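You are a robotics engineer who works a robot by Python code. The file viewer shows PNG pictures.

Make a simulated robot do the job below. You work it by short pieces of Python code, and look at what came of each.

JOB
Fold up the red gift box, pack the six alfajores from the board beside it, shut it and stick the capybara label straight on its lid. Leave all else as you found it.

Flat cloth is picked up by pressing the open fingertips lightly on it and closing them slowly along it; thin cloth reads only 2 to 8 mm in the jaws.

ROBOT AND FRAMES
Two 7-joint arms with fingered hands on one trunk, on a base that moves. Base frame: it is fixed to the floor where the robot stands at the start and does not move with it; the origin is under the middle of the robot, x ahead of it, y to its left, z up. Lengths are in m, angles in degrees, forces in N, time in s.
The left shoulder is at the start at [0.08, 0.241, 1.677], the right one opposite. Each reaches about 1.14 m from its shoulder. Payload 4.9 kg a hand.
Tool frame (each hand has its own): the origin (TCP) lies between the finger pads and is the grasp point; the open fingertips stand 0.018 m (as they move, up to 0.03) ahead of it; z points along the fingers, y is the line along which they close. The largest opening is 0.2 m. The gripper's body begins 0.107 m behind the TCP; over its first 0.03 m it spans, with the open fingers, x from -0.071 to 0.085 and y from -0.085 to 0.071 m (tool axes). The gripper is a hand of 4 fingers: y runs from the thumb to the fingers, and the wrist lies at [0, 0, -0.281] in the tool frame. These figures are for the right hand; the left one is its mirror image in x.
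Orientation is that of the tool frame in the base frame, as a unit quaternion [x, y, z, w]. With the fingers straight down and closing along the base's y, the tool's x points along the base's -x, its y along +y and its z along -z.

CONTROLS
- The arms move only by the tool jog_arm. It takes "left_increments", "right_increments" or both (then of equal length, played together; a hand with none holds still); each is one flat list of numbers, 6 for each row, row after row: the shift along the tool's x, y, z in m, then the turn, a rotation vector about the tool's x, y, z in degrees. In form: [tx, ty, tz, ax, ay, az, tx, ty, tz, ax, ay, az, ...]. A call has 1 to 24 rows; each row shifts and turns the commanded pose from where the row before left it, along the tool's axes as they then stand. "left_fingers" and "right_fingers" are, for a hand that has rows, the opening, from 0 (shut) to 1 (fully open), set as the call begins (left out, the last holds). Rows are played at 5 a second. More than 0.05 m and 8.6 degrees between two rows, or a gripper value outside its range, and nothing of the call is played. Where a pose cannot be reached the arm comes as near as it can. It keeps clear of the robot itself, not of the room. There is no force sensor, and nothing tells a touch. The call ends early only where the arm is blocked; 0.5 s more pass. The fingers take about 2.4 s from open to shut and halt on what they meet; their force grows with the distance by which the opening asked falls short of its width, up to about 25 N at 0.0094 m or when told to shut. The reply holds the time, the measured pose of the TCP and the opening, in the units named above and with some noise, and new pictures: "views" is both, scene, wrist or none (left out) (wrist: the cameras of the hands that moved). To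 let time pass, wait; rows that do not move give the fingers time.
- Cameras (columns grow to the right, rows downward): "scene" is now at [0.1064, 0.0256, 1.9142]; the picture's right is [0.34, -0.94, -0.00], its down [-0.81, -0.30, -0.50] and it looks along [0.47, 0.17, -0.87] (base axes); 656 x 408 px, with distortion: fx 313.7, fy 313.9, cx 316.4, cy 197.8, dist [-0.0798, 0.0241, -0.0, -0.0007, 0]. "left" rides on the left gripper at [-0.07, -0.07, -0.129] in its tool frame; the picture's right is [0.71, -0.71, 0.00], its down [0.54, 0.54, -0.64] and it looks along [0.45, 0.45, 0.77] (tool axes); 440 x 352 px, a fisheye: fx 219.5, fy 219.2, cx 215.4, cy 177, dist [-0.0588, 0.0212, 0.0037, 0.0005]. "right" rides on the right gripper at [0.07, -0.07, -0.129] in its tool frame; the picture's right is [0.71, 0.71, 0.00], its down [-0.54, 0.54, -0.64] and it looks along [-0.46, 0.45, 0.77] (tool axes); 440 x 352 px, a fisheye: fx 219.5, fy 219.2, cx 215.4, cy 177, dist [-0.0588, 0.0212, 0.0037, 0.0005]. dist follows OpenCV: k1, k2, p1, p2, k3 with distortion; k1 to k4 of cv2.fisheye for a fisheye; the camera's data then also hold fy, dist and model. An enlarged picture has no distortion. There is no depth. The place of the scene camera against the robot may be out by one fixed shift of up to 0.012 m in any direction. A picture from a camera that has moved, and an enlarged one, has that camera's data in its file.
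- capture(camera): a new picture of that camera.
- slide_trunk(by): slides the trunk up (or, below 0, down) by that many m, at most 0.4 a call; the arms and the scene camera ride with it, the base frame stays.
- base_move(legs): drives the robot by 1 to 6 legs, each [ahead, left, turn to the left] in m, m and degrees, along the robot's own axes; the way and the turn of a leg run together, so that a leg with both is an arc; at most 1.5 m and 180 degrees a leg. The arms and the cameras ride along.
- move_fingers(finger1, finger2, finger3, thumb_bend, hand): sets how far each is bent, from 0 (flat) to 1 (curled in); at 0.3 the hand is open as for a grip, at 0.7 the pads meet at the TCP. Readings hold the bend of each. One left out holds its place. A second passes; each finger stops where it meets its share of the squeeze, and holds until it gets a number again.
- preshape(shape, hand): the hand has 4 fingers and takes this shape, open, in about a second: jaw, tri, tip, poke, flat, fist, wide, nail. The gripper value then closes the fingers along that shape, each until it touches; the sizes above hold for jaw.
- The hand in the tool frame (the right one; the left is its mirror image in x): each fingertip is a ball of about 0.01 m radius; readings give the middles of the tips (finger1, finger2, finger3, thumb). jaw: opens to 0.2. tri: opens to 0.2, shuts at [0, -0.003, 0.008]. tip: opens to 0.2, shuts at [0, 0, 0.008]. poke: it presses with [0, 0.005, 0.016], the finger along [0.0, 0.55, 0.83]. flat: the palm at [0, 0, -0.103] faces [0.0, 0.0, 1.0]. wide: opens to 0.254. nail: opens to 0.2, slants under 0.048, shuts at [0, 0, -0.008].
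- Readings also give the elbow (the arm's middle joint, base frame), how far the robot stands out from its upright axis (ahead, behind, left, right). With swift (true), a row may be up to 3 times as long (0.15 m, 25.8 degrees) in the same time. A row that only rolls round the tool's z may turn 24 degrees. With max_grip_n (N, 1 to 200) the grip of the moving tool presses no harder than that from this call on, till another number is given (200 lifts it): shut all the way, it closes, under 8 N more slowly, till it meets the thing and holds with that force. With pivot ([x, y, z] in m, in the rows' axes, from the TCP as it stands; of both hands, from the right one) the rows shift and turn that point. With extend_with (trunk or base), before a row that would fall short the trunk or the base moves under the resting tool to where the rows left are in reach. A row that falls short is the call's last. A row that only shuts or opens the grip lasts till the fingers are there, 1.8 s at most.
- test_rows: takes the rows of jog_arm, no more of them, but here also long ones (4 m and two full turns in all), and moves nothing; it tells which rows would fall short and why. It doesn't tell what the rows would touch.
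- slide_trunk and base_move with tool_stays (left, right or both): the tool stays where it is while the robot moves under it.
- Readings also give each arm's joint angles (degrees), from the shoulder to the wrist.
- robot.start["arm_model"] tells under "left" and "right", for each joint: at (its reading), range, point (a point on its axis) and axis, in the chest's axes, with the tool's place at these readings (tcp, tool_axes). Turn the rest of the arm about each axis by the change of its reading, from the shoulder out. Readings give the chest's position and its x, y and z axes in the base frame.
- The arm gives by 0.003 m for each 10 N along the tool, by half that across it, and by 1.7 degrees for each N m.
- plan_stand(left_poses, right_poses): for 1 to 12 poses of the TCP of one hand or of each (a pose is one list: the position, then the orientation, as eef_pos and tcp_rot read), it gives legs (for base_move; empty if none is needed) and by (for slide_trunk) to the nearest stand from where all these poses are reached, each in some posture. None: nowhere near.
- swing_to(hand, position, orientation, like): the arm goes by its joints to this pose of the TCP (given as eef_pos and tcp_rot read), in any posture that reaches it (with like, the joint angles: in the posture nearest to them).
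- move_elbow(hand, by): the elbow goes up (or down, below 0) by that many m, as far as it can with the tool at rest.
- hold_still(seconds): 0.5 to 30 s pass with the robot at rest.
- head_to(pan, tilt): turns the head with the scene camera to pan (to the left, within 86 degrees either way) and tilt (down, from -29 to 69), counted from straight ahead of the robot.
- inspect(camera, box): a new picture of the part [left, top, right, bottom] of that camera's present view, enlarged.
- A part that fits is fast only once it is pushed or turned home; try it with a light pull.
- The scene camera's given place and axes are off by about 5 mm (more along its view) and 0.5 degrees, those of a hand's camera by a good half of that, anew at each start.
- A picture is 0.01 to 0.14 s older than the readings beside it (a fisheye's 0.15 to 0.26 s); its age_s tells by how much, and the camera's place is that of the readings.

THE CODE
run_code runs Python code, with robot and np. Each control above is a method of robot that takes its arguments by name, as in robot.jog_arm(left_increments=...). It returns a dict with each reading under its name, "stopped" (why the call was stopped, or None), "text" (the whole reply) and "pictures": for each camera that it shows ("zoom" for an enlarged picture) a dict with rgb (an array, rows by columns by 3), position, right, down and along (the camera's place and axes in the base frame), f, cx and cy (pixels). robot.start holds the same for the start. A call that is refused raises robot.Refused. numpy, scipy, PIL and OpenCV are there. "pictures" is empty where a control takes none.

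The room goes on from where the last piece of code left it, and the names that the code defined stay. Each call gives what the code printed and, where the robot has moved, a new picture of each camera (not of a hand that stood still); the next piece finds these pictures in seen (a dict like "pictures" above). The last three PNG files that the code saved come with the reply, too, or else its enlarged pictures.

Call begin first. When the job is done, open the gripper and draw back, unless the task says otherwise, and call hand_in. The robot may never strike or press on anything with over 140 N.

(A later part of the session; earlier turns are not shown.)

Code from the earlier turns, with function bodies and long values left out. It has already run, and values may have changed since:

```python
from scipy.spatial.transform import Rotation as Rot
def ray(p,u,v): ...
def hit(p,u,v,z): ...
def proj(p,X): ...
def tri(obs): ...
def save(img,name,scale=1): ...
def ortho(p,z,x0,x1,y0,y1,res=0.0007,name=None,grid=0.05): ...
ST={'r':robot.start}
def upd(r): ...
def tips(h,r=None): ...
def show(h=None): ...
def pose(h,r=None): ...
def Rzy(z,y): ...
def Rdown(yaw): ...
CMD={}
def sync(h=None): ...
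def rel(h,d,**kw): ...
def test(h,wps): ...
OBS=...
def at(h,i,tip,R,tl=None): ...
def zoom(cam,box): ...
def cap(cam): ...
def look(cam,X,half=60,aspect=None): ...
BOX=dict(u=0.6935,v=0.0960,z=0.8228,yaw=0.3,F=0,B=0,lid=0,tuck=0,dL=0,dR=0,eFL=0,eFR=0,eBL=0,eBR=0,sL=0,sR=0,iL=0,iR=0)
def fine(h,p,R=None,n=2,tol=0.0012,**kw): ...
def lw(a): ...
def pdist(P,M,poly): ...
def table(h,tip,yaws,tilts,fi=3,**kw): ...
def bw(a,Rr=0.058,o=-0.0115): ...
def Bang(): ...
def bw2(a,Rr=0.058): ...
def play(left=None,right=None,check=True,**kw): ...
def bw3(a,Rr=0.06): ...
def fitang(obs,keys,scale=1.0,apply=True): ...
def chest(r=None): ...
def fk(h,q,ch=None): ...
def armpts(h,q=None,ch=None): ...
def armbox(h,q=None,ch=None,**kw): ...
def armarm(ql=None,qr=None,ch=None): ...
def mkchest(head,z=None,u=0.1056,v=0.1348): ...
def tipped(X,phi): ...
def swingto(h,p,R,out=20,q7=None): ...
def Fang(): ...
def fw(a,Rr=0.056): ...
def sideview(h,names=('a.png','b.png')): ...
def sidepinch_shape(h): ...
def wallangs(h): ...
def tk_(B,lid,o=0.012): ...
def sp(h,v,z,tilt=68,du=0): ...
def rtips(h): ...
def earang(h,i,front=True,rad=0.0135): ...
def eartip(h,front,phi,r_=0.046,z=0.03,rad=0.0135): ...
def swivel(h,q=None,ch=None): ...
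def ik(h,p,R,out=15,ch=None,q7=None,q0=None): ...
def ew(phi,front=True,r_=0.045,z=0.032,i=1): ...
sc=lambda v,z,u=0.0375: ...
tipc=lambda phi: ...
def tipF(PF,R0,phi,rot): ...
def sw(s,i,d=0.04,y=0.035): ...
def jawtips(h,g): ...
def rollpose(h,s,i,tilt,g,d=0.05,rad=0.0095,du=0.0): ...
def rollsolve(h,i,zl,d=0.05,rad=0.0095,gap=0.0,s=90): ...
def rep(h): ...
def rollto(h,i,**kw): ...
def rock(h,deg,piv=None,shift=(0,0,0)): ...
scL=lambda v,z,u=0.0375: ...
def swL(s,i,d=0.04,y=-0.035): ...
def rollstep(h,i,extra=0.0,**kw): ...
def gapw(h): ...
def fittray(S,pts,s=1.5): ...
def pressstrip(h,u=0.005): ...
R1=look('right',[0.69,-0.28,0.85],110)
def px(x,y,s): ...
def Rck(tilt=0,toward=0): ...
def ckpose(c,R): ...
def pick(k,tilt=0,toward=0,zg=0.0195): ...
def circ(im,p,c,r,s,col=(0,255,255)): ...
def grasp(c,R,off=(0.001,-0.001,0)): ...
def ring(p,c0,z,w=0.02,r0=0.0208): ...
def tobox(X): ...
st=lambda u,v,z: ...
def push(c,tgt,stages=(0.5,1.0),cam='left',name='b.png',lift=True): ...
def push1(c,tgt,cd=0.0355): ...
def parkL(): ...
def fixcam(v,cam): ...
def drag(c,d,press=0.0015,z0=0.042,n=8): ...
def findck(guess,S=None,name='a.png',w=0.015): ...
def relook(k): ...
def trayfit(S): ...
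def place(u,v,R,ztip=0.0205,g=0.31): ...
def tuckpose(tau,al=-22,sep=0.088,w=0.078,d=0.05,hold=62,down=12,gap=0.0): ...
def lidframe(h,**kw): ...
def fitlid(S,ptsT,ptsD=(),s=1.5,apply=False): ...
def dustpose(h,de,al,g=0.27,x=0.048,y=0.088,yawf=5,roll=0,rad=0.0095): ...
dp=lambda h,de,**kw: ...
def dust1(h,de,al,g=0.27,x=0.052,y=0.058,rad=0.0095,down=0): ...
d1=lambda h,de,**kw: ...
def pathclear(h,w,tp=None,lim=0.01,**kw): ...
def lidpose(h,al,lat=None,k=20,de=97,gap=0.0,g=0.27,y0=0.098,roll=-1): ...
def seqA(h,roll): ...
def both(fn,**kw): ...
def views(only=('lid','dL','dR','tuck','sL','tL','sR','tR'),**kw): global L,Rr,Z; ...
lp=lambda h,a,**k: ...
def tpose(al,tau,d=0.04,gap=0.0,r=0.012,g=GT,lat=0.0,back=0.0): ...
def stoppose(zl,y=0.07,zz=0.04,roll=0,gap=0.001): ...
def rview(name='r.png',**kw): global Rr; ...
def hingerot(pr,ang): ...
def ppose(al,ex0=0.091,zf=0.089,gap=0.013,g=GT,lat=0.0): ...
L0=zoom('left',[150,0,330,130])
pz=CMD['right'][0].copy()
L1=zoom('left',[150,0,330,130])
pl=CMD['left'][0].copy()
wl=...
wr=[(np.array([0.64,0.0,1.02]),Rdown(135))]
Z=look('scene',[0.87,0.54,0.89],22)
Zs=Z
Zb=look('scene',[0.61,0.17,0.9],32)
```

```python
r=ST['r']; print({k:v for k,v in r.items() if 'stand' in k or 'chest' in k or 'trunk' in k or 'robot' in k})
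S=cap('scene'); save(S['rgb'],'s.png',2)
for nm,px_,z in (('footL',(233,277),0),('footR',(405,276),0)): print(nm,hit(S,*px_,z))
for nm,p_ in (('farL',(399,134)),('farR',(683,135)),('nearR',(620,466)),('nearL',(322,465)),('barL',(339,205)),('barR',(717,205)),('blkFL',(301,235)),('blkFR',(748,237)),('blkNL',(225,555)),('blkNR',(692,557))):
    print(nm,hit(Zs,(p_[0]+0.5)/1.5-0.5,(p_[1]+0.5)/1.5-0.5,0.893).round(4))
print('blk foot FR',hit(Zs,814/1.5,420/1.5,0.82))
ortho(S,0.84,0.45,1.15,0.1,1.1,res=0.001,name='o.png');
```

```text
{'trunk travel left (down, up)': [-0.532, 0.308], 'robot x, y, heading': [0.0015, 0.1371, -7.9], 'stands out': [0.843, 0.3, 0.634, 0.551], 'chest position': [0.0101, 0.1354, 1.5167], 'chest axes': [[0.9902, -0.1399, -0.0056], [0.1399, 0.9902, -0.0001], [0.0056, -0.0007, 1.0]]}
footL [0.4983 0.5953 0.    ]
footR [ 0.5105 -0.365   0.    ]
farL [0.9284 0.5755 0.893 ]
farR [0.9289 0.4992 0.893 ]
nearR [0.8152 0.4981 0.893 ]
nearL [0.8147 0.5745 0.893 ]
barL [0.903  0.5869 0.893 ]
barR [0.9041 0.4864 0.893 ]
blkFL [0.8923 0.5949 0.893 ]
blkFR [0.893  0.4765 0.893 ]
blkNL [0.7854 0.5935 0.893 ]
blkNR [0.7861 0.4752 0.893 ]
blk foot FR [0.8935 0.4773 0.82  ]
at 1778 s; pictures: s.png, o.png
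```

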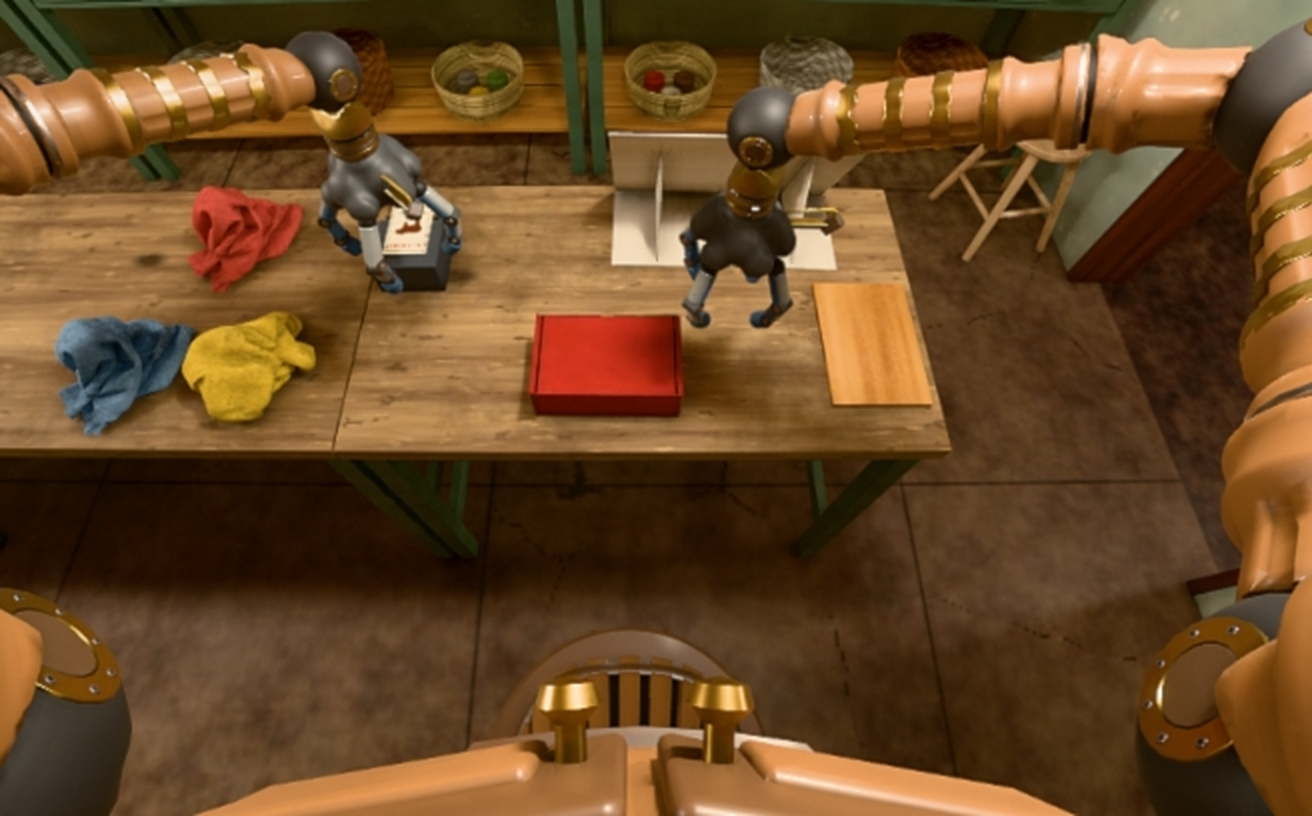

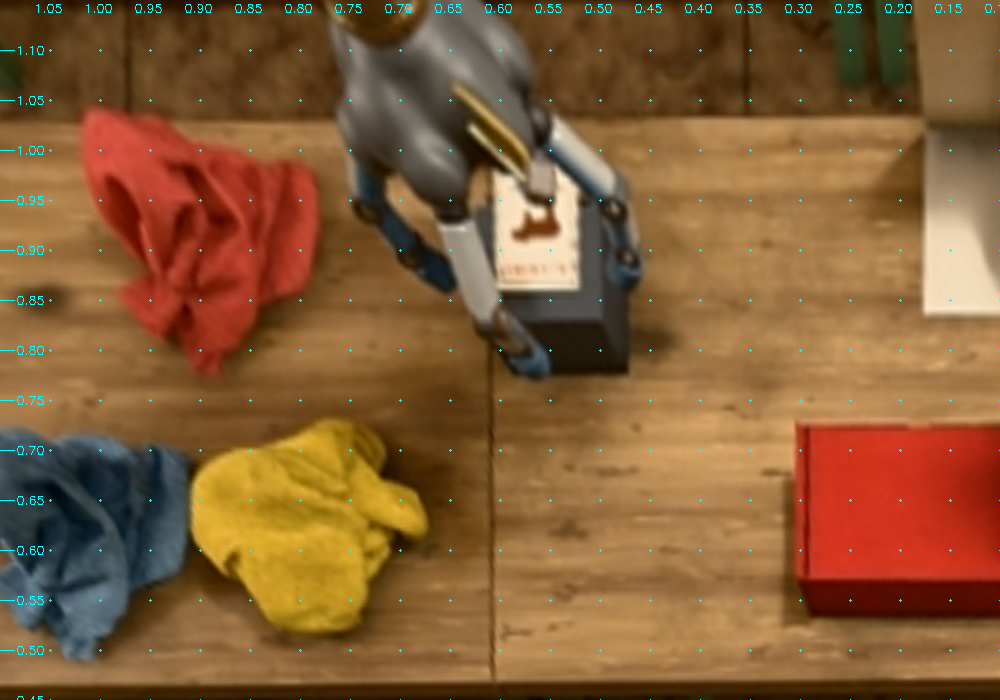

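```python
cp0,cR0=chest(); print(cp0)
def Rside(psi,down,roll=0):
    z=np.array([-np.sin(np.radians(psi))*np.cos(np.radians(down)),np.cos(np.radians(psi))*np.cos(np.radians(down)),-np.sin(np.radians(down))])
    return Rzy(z,[0,0,1])*Rot.from_rotvec([0,0,np.radians(roll)])
for bu,bv,dz in ((0.106,0.135,0),(0.106,0.135,-0.2),(0.14,0.25,0),(0.14,0.25,-0.2),(0.2,0.2,-0.1),(0.2,0.2,-0.25),(0.14,0.4,-0.2)):
    ch=(np.array([bu+0.009,bv,cp0[2]+dz]),cR0); out=[]
    for h in ('right','left'):
      for psi in (0,20,40):
        q,e,ea=ik(h,np.array([0.917,0.51,0.893]),Rside(psi,8),40,ch=ch)
        out.append('%s%d:%s'%(h[0],psi,(q.round(0).astype(int).tolist() if e<0.002 and ea<1 else 'x%.3f/%.0f'%(e,ea))))
    print(bu,bv,dz,*out)
```

```text
[-0.0086  0.1355  1.5167]
0.106 0.135 0 r0:x0.060/17 r20:x0.084/27 r40:x0.109/38 l0:x0.027/11 l20:x0.052/21 l40:x0.076/30
0.106 0.135 -0.2 r0:x0.010/4 r20:x0.040/15 r40:x0.070/27 l0:[6, 49, -50, 41, -41, -113, 105] l20:x0.019/7 l40:x0.045/18
0.14 0.25 0 r0:x0.028/10 r20:x0.053/20 r40:x0.079/30 l0:x0.027/11 l20:x0.051/20 l40:x0.073/29
0.14 0.25 -0.2 r0:[1, 47, -51, 46, -59, 56, 85] r20:x0.016/6 r40:x0.045/18 l0:[-15, 43, -14, 42, -69, -113, 100] l20:x0.015/7 l40:x0.037/18
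0.2 0.2 -0.1 r0:[-7, 43, -51, 36, -51, 54, 71] r20:x0.020/8 r40:x0.048/19 l0:[-5, 34, -28, 46, -60, -113, 108] l20:x0.010/5 l40:x0.032/14
0.2 0.2 -0.25 r0:[6, 43, -58, 66, -67, 46, 100] r20:[-11, 57, -45, 29, -59, 77, 80] r40:x0.026/11 l0:[-11, 29, -12, 72, -80, -113, 82] l20:[-28, 47, 34, 47, -105, -113, 95] l40:x0.013/6
0.14 0.4 -0.2 r0:[19, 43, -56, 56, 118, -65, -92] r20:x0.006/3 r40:x0.035/14 l0:x0.009/4 l20:x0.035/15 l40:x0.059/24
at 1778 s; pictures: none, as the robot has not moved
```

```python
play(left=[(np.array([0.68,0.42,1.04]),None)],right=[(np.array([0.52,-0.12,1.03]),None)])
r=robot.base_move(legs=[[0.13,0.1,0]]); upd(r); upd(robot.hold_still(seconds=1)); sync(); print(r['stopped'],r['robot x, y, heading']); show(); print(chest()[0])
for yw in (45,135,-135,-45): print(yw,Rdown(yw).apply([-0.07,-0.07,-0.129]).round(3))
```

```text
left at [0.6798 0.4203 1.0397] err [-0.0002  0.0003 -0.0003] 0.6 deg
right at [ 0.5179 -0.1211  1.0326] err [-0.0021 -0.0011  0.0026] 0.2 deg
None [0.1444, 0.2158, -7.9]
left p [0.8086 0.5177 1.0399] z [-0.007 -0.005 -1.   ] y [ 1.     0.003 -0.007] gap 0.1189 bend [0.46, 0.46, 0.46, 0.46] q [48.7, 83.6, -109.7, 94.2, 82.0, -70.9, 48.2]
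right p [ 0.6452 -0.0236  1.0313] z [-0.001 -0.003 -1.   ] y [-0.707  0.707 -0.001] gap 0.0841 bend [0.53, 0.53, 0.53, 0.53] q [53.8, 91.8, -122.0, 121.0, 73.4, -61.9, -64.4]
[0.1183 0.234  1.5267]
45 [-0.    -0.099  0.129]
135 [0.099 0.    0.129]
-135 [-0.     0.099  0.129]
-45 [-0.099 -0.     0.129]
at 1784 s; pictures: scene, right, left
```

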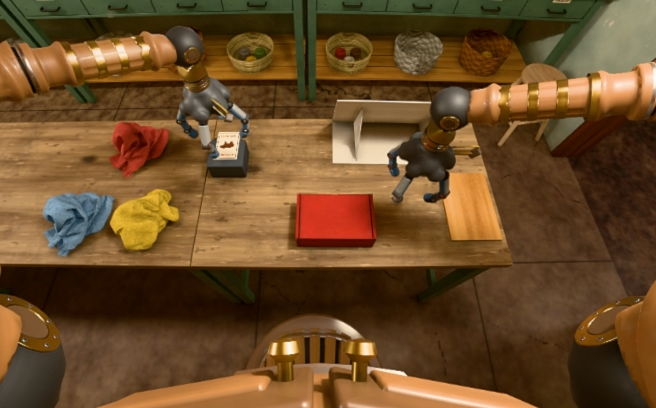

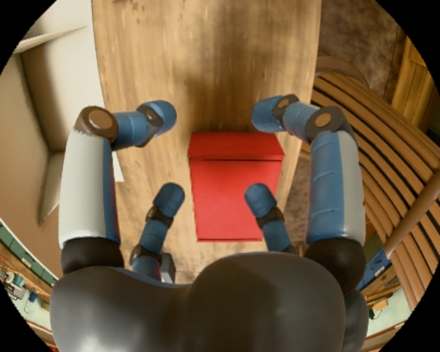

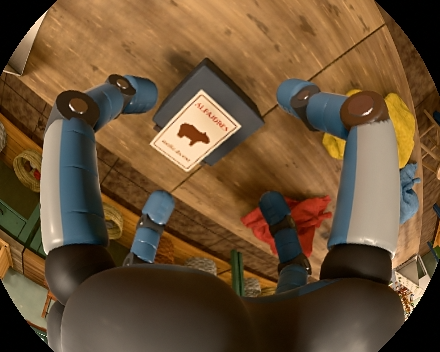

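```python
L0=look('left',[0.87,0.537,0.893],60); save(L0['rgb'],'l.png',1.5)
play(left=[(np.array([0.72,0.62,1.06]),None)])
r=robot.slide_trunk(by=-0.2,tool_stays='both'); upd(r); upd(robot.hold_still(seconds=1)); sync(); print(r['stopped'],r['text'][:200]); show(); print(chest()[0])
def Rcam(z,camdir,h='right'):
    z=np.array(z,float); z/=np.linalg.norm(z); c=np.array(camdir,float); c-=z*(c@z); c/=np.linalg.norm(c)
    s=1 if h=='right' else -1; w_=np.cross(z,c)
    for sg in (1,-1):
        R=Rzy(z,(-c+sg*w_))
        if R.apply([s*0.707,-0.707,0])@c>0.99: return R
Rv=Rcam([0,0.77,-0.64],[0,-1,-1])
print(Rv.apply([0.07,-0.07,-0.129]),ik('right',np.array([0.92,0.40,0.895]),Rv,40))
for rl in (0,45,-45,135,-135): print(rl,ik('right',np.array([0.917,0.51,0.893]),Rside(0,8,rl),40))
```

```text
left at [0.7214 0.6204 1.0582] err [ 0.0014  0.0004 -0.0018] 0.1 deg
None time: 1789.2
left_eef_pos: [0.7995, 0.5166, 1.0611]
left_tcp_rot: [0.753, 0.658, -0.005, -0.001]
left_finger_gap: 0.1189
left_shape: jaw
left_bend: [0.46, 0.46, 0.46, 0.46]
left_fingertips: [[-0.0688,
left p [0.721  0.6215 1.0607] z [-0.008 -0.006 -1.   ] y [ 1.     0.003 -0.008] gap 0.1189 bend [0.46, 0.46, 0.46, 0.46] q [68.9, 101.5, -95.6, 112.7, 98.9, -80.5, 42.8]
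right p [ 0.6463 -0.0223  1.0318] z [-0.001 -0.003 -1.   ] y [-0.707  0.707 -0.001] gap 0.0841 bend [0.53, 0.53, 0.53, 0.53] q [60.1, 108.1, -101.6, 128.3, 97.3, -69.9, -70.1]
[0.1174 0.2351 1.3195]
[-0.     -0.1625  0.0063] (array([   7.5287,   52.161 ,  -50.6862,   58.0761,   81.2375,  -68.9016, -107.6536]), np.float64(1.2895402924973016e-13), np.float64(1.289642026313488e-11))
0 (array([ -8.4739,  53.9452, -45.1183,  25.9067, -53.8072,  61.8049,  75.7352]), np.float64(5.661048867003676e-16), np.float64(3.4296333564046415e-14))
45 (array([ -8.468 ,  53.9372, -45.1054,  25.9367, 126.1751, -61.7977, -59.2527]), np.float64(5.026748538604307e-15), np.float64(9.188719482463446e-13))
-45 (array([  -8.4781,   53.9467,  -45.0988,   25.9113,  126.1802,  -61.8063, -149.2638]), np.float64(1.0984477258562766e-14), np.float64(1.3826840094344469e-12))
135 (array([  -8.4625,   53.9369,  -45.1253,   25.936 ,  -53.8141,   61.7953, -149.249 ]), np.float64(2.482534153247273e-16), np.float64(3.5356017796591134e-14))
-135 (array([ -8.4726,  53.9464, -45.1187,  25.9107, -53.809 ,  61.8038, -59.26  ]), np.float64(9.222205069512407e-16), np.float64(2.7581815685990088e-14))
at 1790 s; pictures: scene, left, l.png
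```

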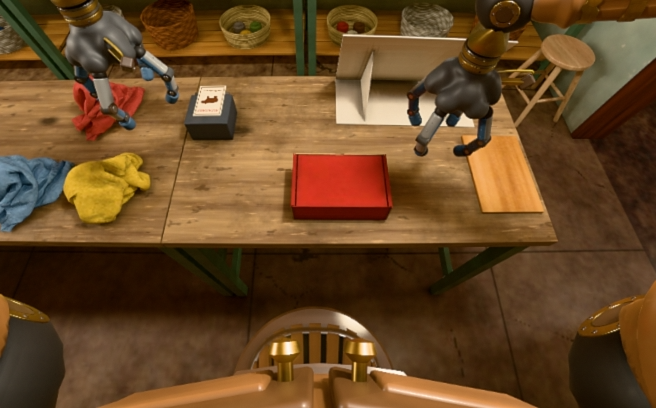

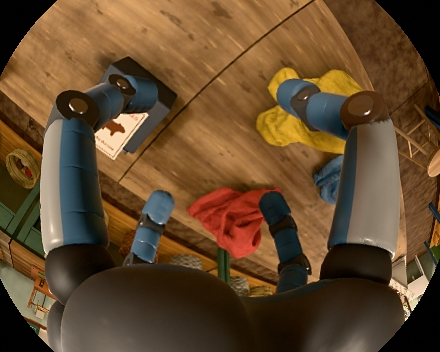

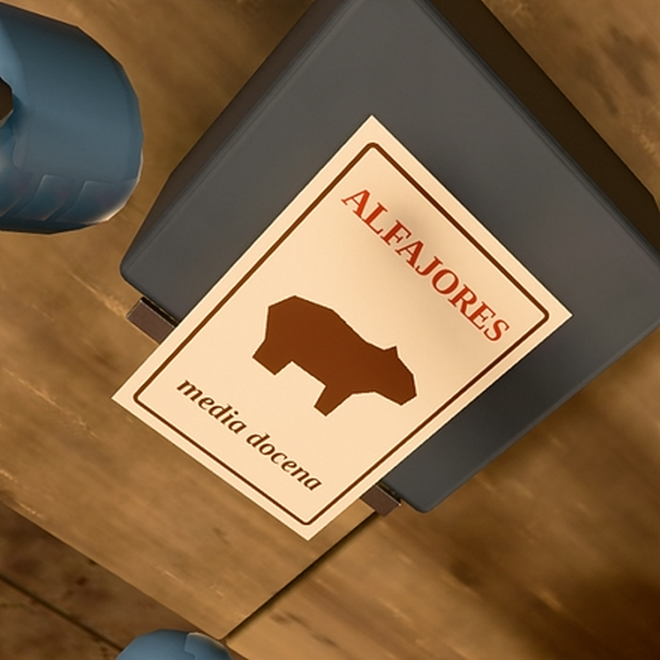

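```python
OBS['box']=([0.535,0.058,0.8],[0.692,0.294,0.898])
def armobs(h,q=None,lim=0.04):
    P,Rd=armpts(h,q); out={}
    for k,(lo,hi) in OBS.items():
        q_=np.maximum(np.array(lo)-P,P-np.array(hi)); d=(np.linalg.norm(np.maximum(q_,0),axis=1)-Rd).min()
        if d<lim: out[k]=round(float(d),3)
    return out
wr=[(np.array([0.74,0.22,1.02]),Rv),(np.array([0.88,0.37,0.97]),Rv),(np.array([0.92,0.39,0.895]),Rv)]
print(pathclear('right',wr)); test('right',wr)
```

```text
{}
every row is in reach
right fingertips at the last pose, as now bent (base frame): [[0.927, 0.249, 0.862], [0.932, 0.295, 0.92], [1.006, 0.285, 0.92], [0.999, 0.239, 0.862]]
at 1790 s; pictures: scene
```

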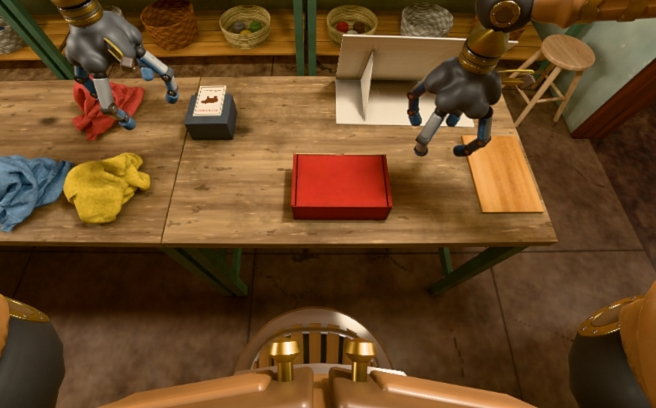

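```python
play(right=wr); upd(robot.hold_still(seconds=0.5)); show('right'); print(armobs('right'))
R1=look('right',[0.89,0.52,0.885],45); save(R1['rgb'],'r.png',2)
S1=look('scene',[0.87,0.537,0.89],22); save(S1['rgb'],'z.png',1.5)
```

```text
STOPPED: stopped in row 20 (right hand): the arm was blocked; the commanded pose is now the measured one
right at [0.9035 0.3978 0.9568] err [-0.0165  0.0078  0.0618] 1.5 deg

Traceback (most recent call last):
  File "code261", line 1, in <module>
    play(right=wr); upd(robot.hold_still(seconds=0.5)); show('right'); print(armobs('right'))
    ~~~~^^^^^^^^^^
  File "code60", line 19, in play
    return _play(left=left,right=right,**kw)
  File "code56", line 28, in play
    raise RuntimeError('move fell short')
RuntimeError: move fell short
at 1795 s; pictures: scene, right
```

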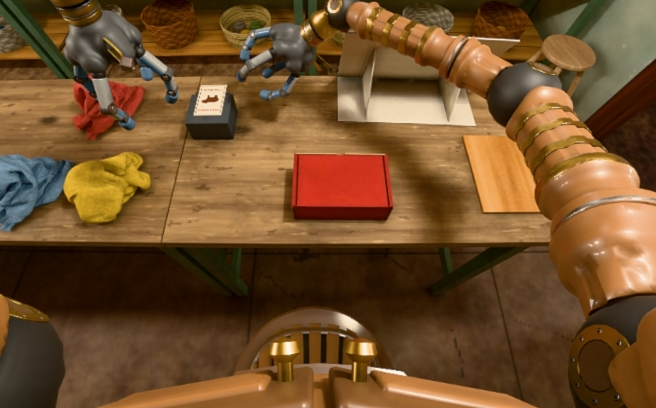

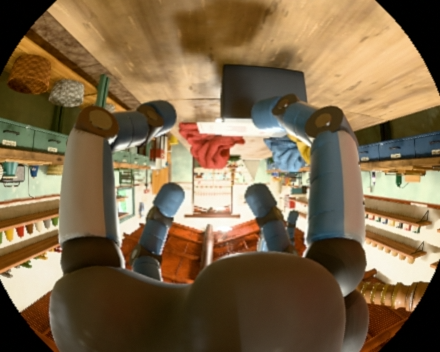

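```python
show('right'); q=ST['r']['right_joint angles']; pts=fk('right',q)[2]; print(pts.round(3)); print(armobs('right',lim=0.15)); print(ST['r']['text'][:300])
S=cap('scene'); Zj=zoom('scene',[290,0,540,156]); save(Zj['rgb'],'z.png',1.8)
ortho(S,0.823,0.5,1.15,-0.4,0.7,res=0.001,name='o.png');
```

```text
right p [0.9035 0.3978 0.9568] z [-0.006  0.774 -0.634] y [-0.724  0.434  0.536] gap 0.0841 bend [0.53, 0.53, 0.53, 0.53] q [19.5, 71.1, -86.5, 69.4, 111.1, -51.1, -102.4]
[[ 0.192 -0.005  1.43 ]
 [ 0.192 -0.005  1.32 ]
 [ 0.311 -0.048  1.276]
 [ 0.605 -0.109  1.177]
 [ 0.719 -0.034  1.155]
 [ 0.9    0.18   1.138]
 [ 0.9    0.234  1.093]]
{'jigback': 0.138}
time: 1795.4
left_eef_pos: [0.7973, 0.5181, 1.0611]
left_tcp_rot: [0.753, 0.658, -0.004, 0.0]
left_finger_gap: 0.1189
left_shape: jaw
left_bend: [0.46, 0.46, 0.46, 0.46]
left_fingertips: [[-0.0688, 0.0002, 0.0085], [-0.0002, 0.0693, 0.0083], [0.0695, 0.0001, 0.0079], [0.0012, -0.0689, 0.0075]]
left_
at 1795 s; pictures: z.png, o.png
```

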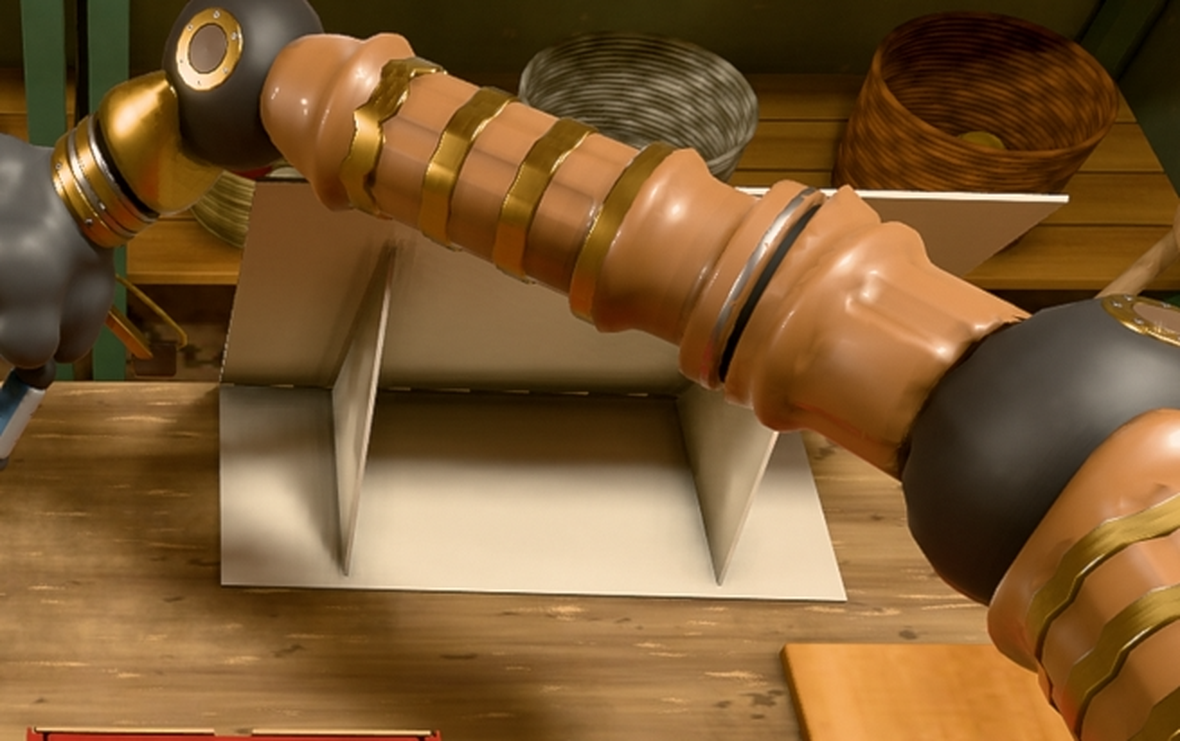

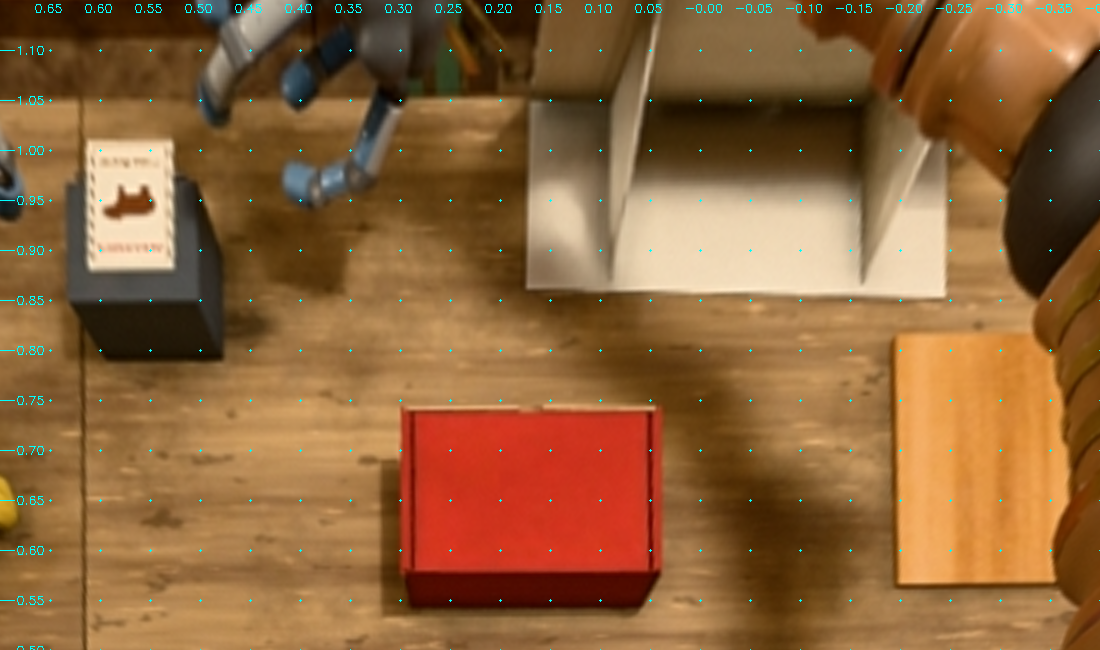

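```python
pc=CMD['right'][0].copy()
play(right=[(pc+[0,0,0.03],None),(pc+[-0.08,0,0.06],None),(np.array([0.7,0.3,1.02]),None)]); upd(robot.hold_still(seconds=1)); show('right')
S=cap('scene'); save(S['rgb'],'s.png',2); S_after=S
for nm,p_ in (('topL',(256,182)),('topR',(1068,197)),('baseL',(220,384)),('frontL',(221,584)),('frontR',(846,601))):
    o,d=ray(Zj,(p_[0]+.5)/1.8-.5,(p_[1]+.5)/1.8-.5); print(nm,[(o+d*(z-o[2])/d[2]).round(3).tolist() for z in ((0.823,) if nm[0]!='t' else (1.0,1.04,1.08))])
```

```text
right at [0.6997 0.2982 1.0188] err [-0.0003 -0.0018 -0.0012] 0.0 deg
right p [0.6998 0.2981 1.0192] z [-0.006  0.774 -0.634] y [-0.724  0.434  0.536] gap 0.0841 bend [0.53, 0.53, 0.53, 0.53] q [46.6, 77.5, -97.3, 116.2, 98.2, -42.3, -76.2]
topL [[1.022, 0.16, 1.0], [0.964, 0.166, 1.04], [0.906, 0.171, 1.08]]
topR [[1.016, -0.334, 1.0], [0.959, -0.292, 1.04], [0.901, -0.25, 1.08]]
baseL [[1.049, 0.17, 0.823]]
frontL [[0.861, 0.173, 0.823]]
frontR [[0.851, -0.244, 0.823]]
at 1800 s; pictures: scene, right, s.png
```

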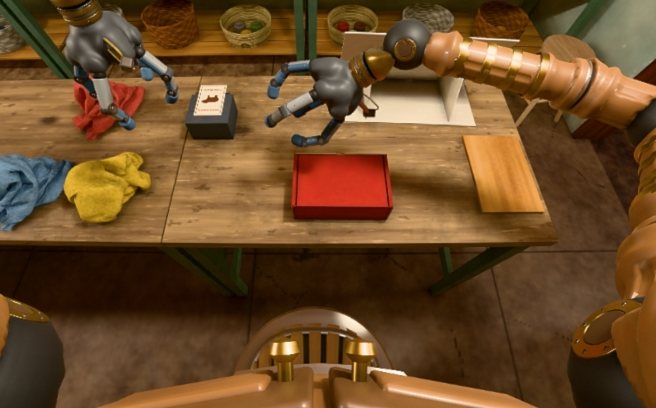

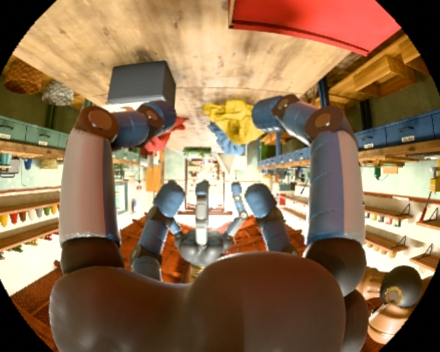

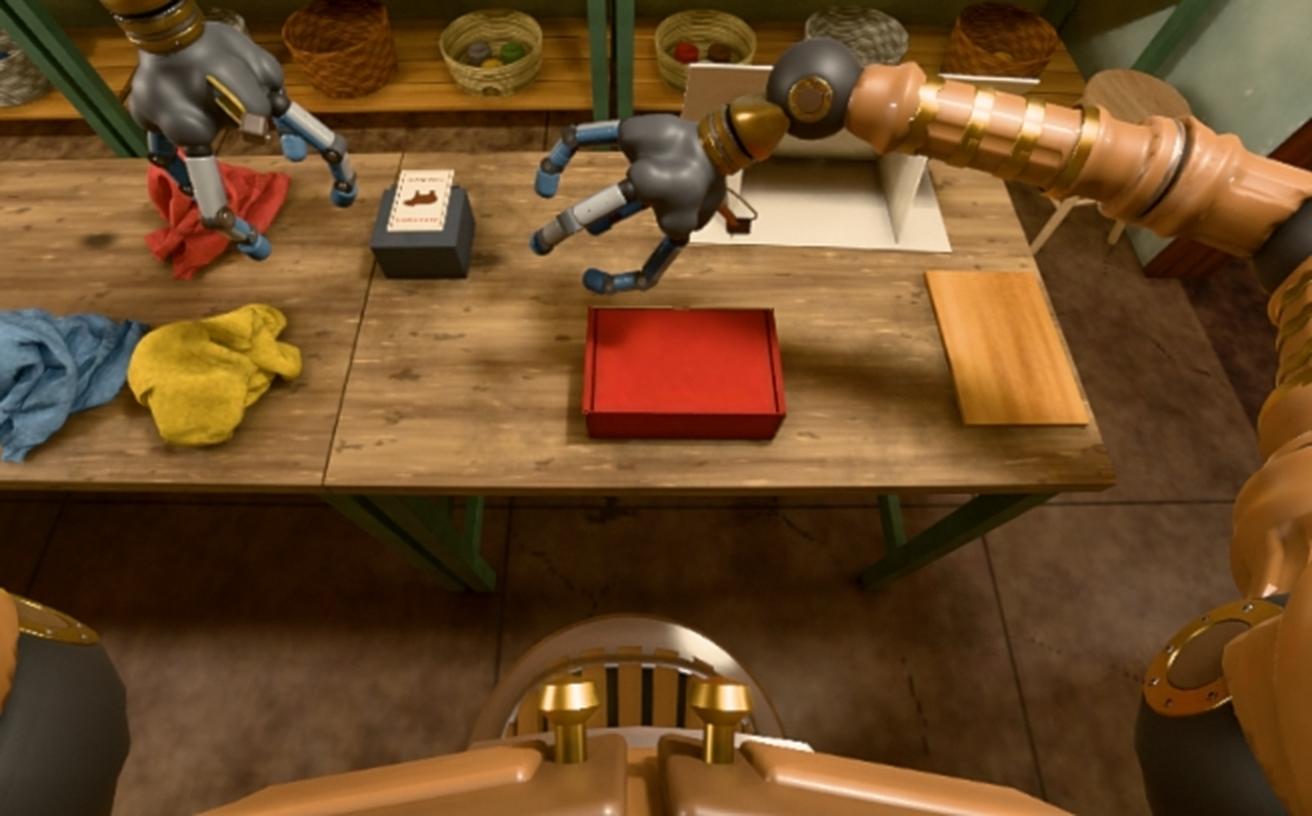

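```python
for k in [k for k in OBS if k.startswith('ramp') or k=='jigback']: del OBS[k]
for i in range(9):
    z0=0.82+0.03*i; u1=1.05-0.0173*i
    OBS['jig%d'%i]=([u1-0.025,-0.255,z0],[u1+0.005,0.185,z0+0.032])
OBS['jigL']=([0.86,0.075,0.8],[1.05,0.115,1.02]); OBS['jigR']=([0.86,-0.17,0.8],[1.05,-0.14,1.02]); OBS['jigplate']=([0.84,-0.255,0.8],[1.05,0.19,0.826])
OBS['clothR']=([0.78,0.77,0.8],[1.05,1.03,0.885]); OBS['clothY']=([0.51,0.66,0.8],[0.73,1.15,0.885])
play(right=[(np.array([0.62,0.05,1.03]),Rdown(135))])
wl=[(np.array([0.80,0.60,1.04]),Rdown(-45))]; test('left',wl); play(left=wl,lf=1.0); upd(robot.hold_still(seconds=1.0))
L1=look('left',[0.87,0.537,0.893],65); save(L1['rgb'],'l.png',1.5); show()
```

```text
right at [0.6194 0.0503 1.0282] err [-0.0006  0.0003 -0.0018] 0.1 deg
every row is in reach
left fingertips at the last pose, as now bent (base frame): [[0.82, 0.444, 1.03], [0.917, 0.431, 1.031], [0.93, 0.527, 1.031], [0.833, 0.541, 1.031]]
left at [0.8011 0.6009 1.0394] err [ 0.0011  0.0009 -0.0006] 0.1 deg
left p [0.8009 0.6011 1.0394] z [ 0.  0. -1.] y [ 0.708 -0.706  0.   ] gap 0.2001 bend [0.3, 0.3, 0.3, 0.3] q [59.1, 97.0, -95.7, 100.2, 95.8, -82.9, -4.5]
right p [0.6196 0.0501 1.0281] z [-0.001  0.002 -1.   ] y [-0.707  0.707  0.002] gap 0.0841 bend [0.53, 0.53, 0.53, 0.53] q [52.0, 109.1, -101.9, 131.9, 96.8, -68.7, -58.3]
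at 1806 s; pictures: scene, right, left, l.png
```

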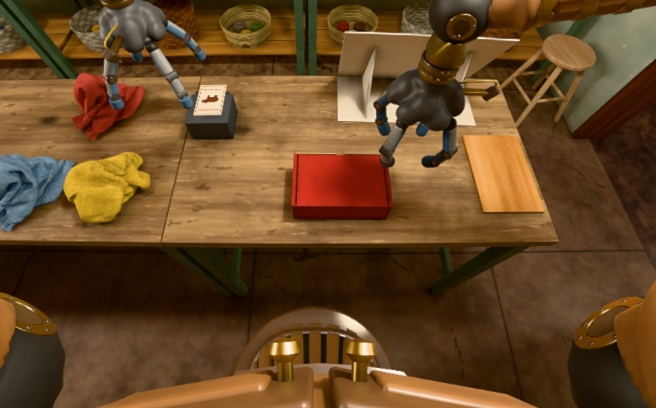

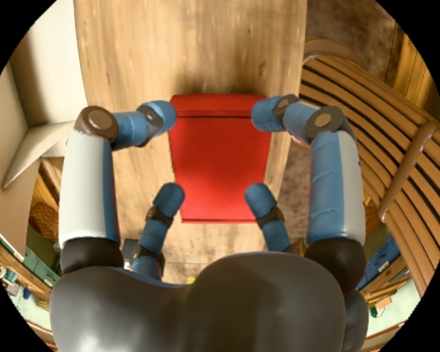

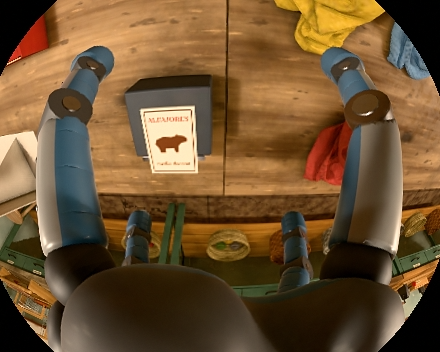

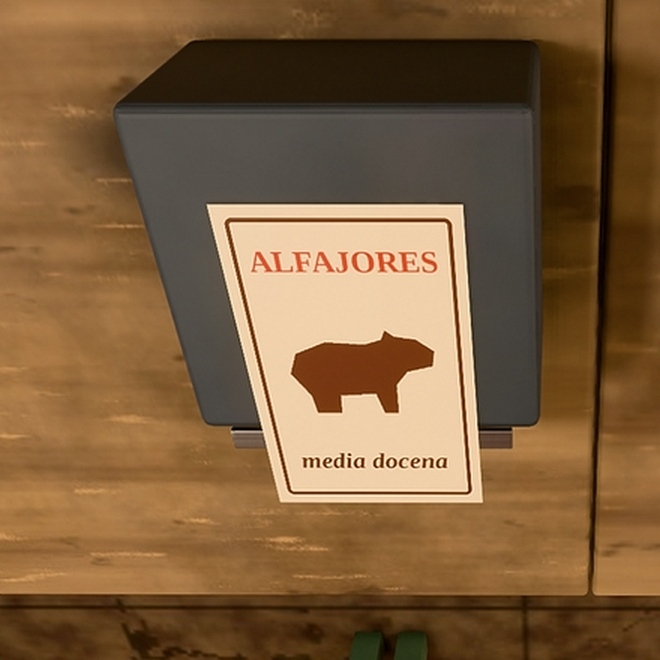

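```python
f15=lambda p: ((p[0]+.5)/1.5-.5,(p[1]+.5)/1.5-.5)
C0=dict(nearR=(372,115),nearL=(572,314),farR=(112,398),farL=(310,541),barR=(127,317),barL=(386,517))
C1=dict(nearR=(206,205),nearL=(463,205),farR=(280,502),farL=(482,502),barR=(233,448),barL=(512,448))
CS=dict(nearR=(620,466),nearL=(322,465),farR=(683,135),farL=(399,134),barR=(717,205),barL=(339,205))
LB={}
for k in C0:
    X,e=tri([(L0,*f15(C0[k])),(L1,*f15(C1[k]))]); X2,e2=tri([(L0,*f15(C0[k])),(L1,*f15(C1[k])),(Zs,*f15(CS[k]))]); LB[k]=X; print(k,X.round(4),e,X2.round(4),e2)
print('blk',hit(L1,*f15((114,107)),0.89),hit(L1,*f15((530,105)),0.89),hit(L1,*f15((540,426)),0.89),hit(L1,*f15((192,41)),0.82),hit(L1,*f15((536,41)),0.82))
```

```text
nearR [0.8141 0.4947 0.8947] [0.0002, 0.0002] [0.8132 0.4955 0.8963] [0.0012, 0.0002, 0.0014]
nearL [0.8137 0.571  0.8938] [0.0, 0.0] [0.813  0.5716 0.8954] [0.0013, 0.0004, 0.0016]
farR [0.9278 0.4958 0.895 ] [0.0, 0.0] [0.9257 0.4965 0.8972] [0.0012, 0.0002, 0.0012]
farL [0.9263 0.5719 0.8961] [0.0, 0.0] [0.925  0.5722 0.8973] [0.0011, 0.0003, 0.0013]
barR [0.9025 0.4837 0.8955] [0.0, 0.0] [0.9013 0.4842 0.8967] [0.0008, 0.0002, 0.0009]
barL [0.9027 0.5836 0.8941] [0.0, 0.0] [0.9014 0.584  0.8955] [0.0012, 0.0005, 0.0017]
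blk [0.7877 0.4735 0.89  ] [0.7863 0.5912 0.89  ] [0.8959 0.5936 0.89  ] [0.7869 0.4748 0.82  ] [0.7861 0.5917 0.82  ]
at 1806 s; pictures: none, as the robot has not moved
```

```python
OBS['block']=([0.784,0.472,0.8],[0.896,0.595,0.8935]); OBS['bar']=([0.89,0.483,0.885],[0.903,0.585,0.894])
Rq=Rdown(0); pq=at('left',1,[0.920,0.533,0.9055],Rq)[0]
wl=[(pq+[0,0,0.06],Rq),(pq+[0,0,0.008],Rq)]; print(pathclear('left',wl+[(pq,Rq)])); test('left',wl)
play(left=wl,quiet=True); fine('left',pq+[0,0,0.006]); 
ims=[]
def snap():
    a=zoom('left',BX); b=zoom('scene',BS); return a,b
Lc=cap('left'); c=proj(Lc,[0.87,0.533,0.895])[0]; BX=[c[0]-85,c[1]-85,c[0]+85,c[1]+85]
Sc=cap('scene'); c=proj(Sc,[0.87,0.533,0.895])[0]; BS=[c[0]-35,c[1]-22,c[0]+35,c[1]+22]
A0=snap(); print(tips('left')[1])
for dz in (-0.003,-0.003,-0.002,-0.0015):
    rel('left',[0,0,dz],quiet=True)
upd(robot.hold_still(seconds=0.5)); print(tips('left')[1],ST['r']['left_bend']); A1=snap()
save(np.hstack([A0[0]['rgb'],A1[0]['rgb']]),'l.png',1.7); save(np.hstack([A0[1]['rgb'],A1[1]['rgb']]),'z.png',1.2)
```

```text
{'bar:f2': 0.009}
every row is in reach
left fingertips at the last pose, as now bent (base frame): [[0.861, 0.309, 0.912], [0.985, 0.403, 0.913], [0.891, 0.527, 0.913], [0.767, 0.433, 0.912]]
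left fine err [-0.0006 -0.0003  0.0002]
[0.9194 0.5328 0.9118]
[0.9184 0.5341 0.9029] [0.3, 0.3, 0.3, 0.3]
at 1813 s; pictures: scene, left, l.png, z.png
```

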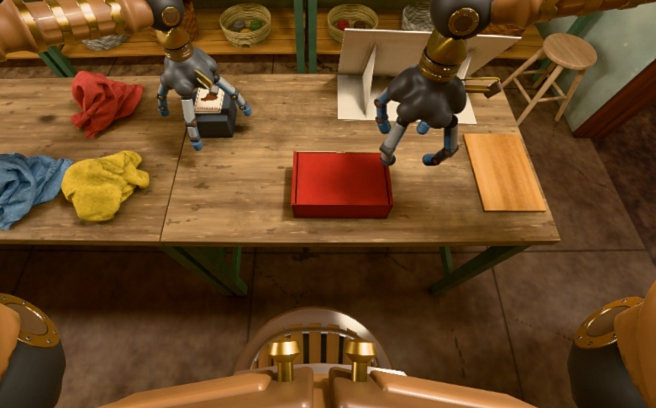

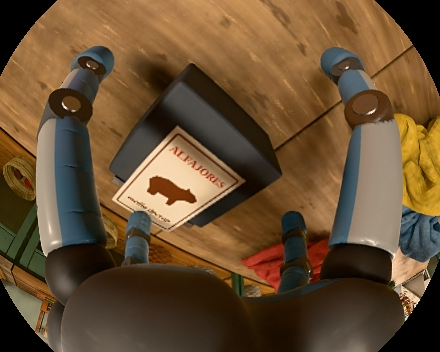

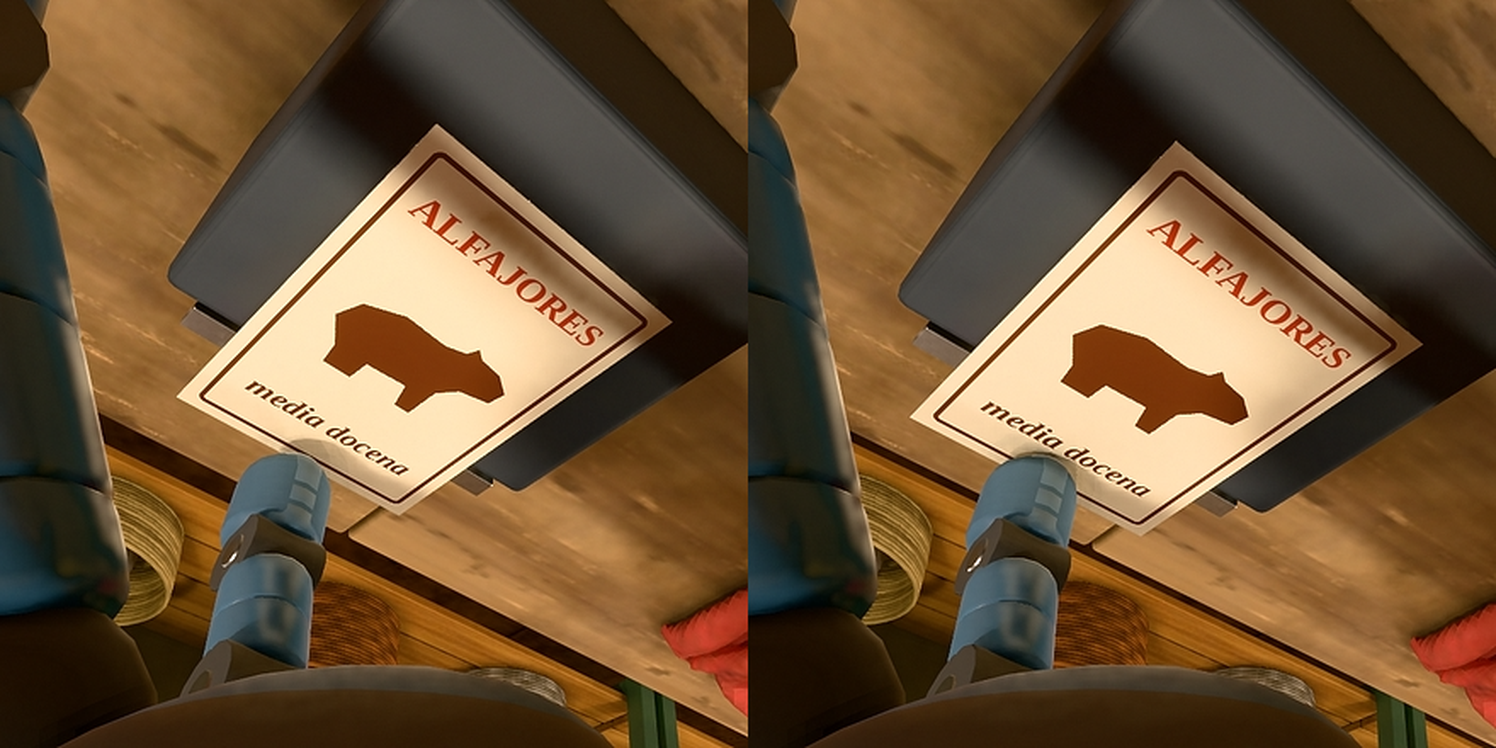

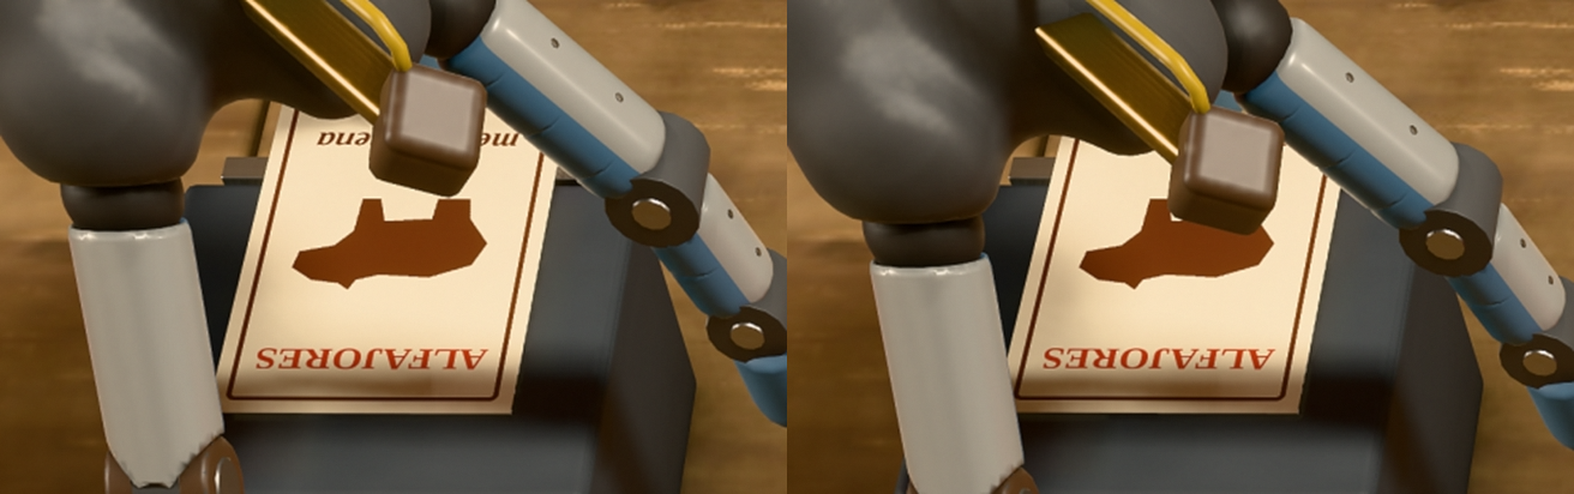

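```python
f17=lambda p: ((p[0]+.5)/1.7-.5,(p[1]+.5)/1.7-.5)
def zat(P,px_,X):
    o,d=ray(P,*px_); A=np.array([d[0],d[1]]); t=A@(X[:2]-o[:2])/(A@A); Y=o+d*t; return Y.round(4)
for P,c in ((A0[0],dict(nearR=(436,124),nearL=(672,321),farR=(177,396),farL=(398,517))),(A1[0],dict(nearR=(1176-748,141),nearL=(1423-748,343),farR=(909-748,417),farL=(1141-748,535)))):
    print({k:zat(P,f17(v),LB[k])[2] for k,v in c.items()})
Lz=look('left',[0.92,0.533,0.897],30); save(Lz['rgb'],'l.png',1.5)
```

```text
{'nearR': np.float64(0.8942), 'nearL': np.float64(0.8931), 'farR': np.float64(0.8946), 'farL': np.float64(0.896)}
{'nearR': np.float64(0.8996), 'nearL': np.float64(0.8973), 'farR': np.float64(0.8978), 'farL': np.float64(0.8977)}
at 1813 s; pictures: l.png
```

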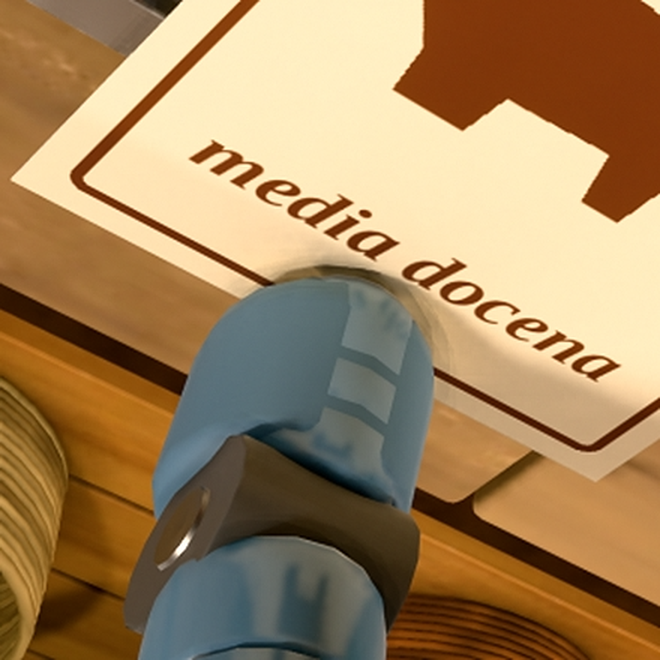

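```python
print(zat(A0[0],f17((181,323)),LB['barR']),zat(A1[0],f17((912-748,343)),LB['barR']),zat(A0[0],f17((479,496)),LB['barL']),zat(A1[0],f17((1224-748,516)),LB['barL']))
print(pose('left')[0]-CMD['left'][0],np.degrees((pose('left')[1]*CMD['left'][1].inv()).as_rotvec()))
rel('left',[0,0,-0.002],quiet=True); upd(robot.hold_still(seconds=0.5)); print(tips('left')[1],ST['r']['left_bend'],ST['r']['left_fingertips'])
print(pose('left')[0]-CMD['left'][0],np.degrees((pose('left')[1]*CMD['left'][1].inv()).as_rotvec()))
A2=snap(); save(np.hstack([A1[0]['rgb'],A2[0]['rgb']]),'l.png',1.7); save(np.hstack([A1[1]['rgb'],A2[1]['rgb']]),'z.png',1.2)
```

```text
[0.9027 0.4822 0.8947] [0.9024 0.4841 0.8978] [0.9033 0.5828 0.8938] [0.9025 0.5839 0.8963]
[-0.0017  0.001   0.0001] [ 0.1087 -0.3986  0.0347]
[0.9197 0.5329 0.9036] [0.3, 0.3, 0.3, 0.3] [[-0.1103, 0.0004, 0.0079], [0.0003, 0.1099, 0.0082], [0.1103, 0.0004, 0.0083], [0.0001, -0.1092, 0.0075]]
[-0.0004 -0.0005  0.0021] [ 0.2175 -0.7972  0.1964]
at 1814 s; pictures: scene, l.png, z.png
```

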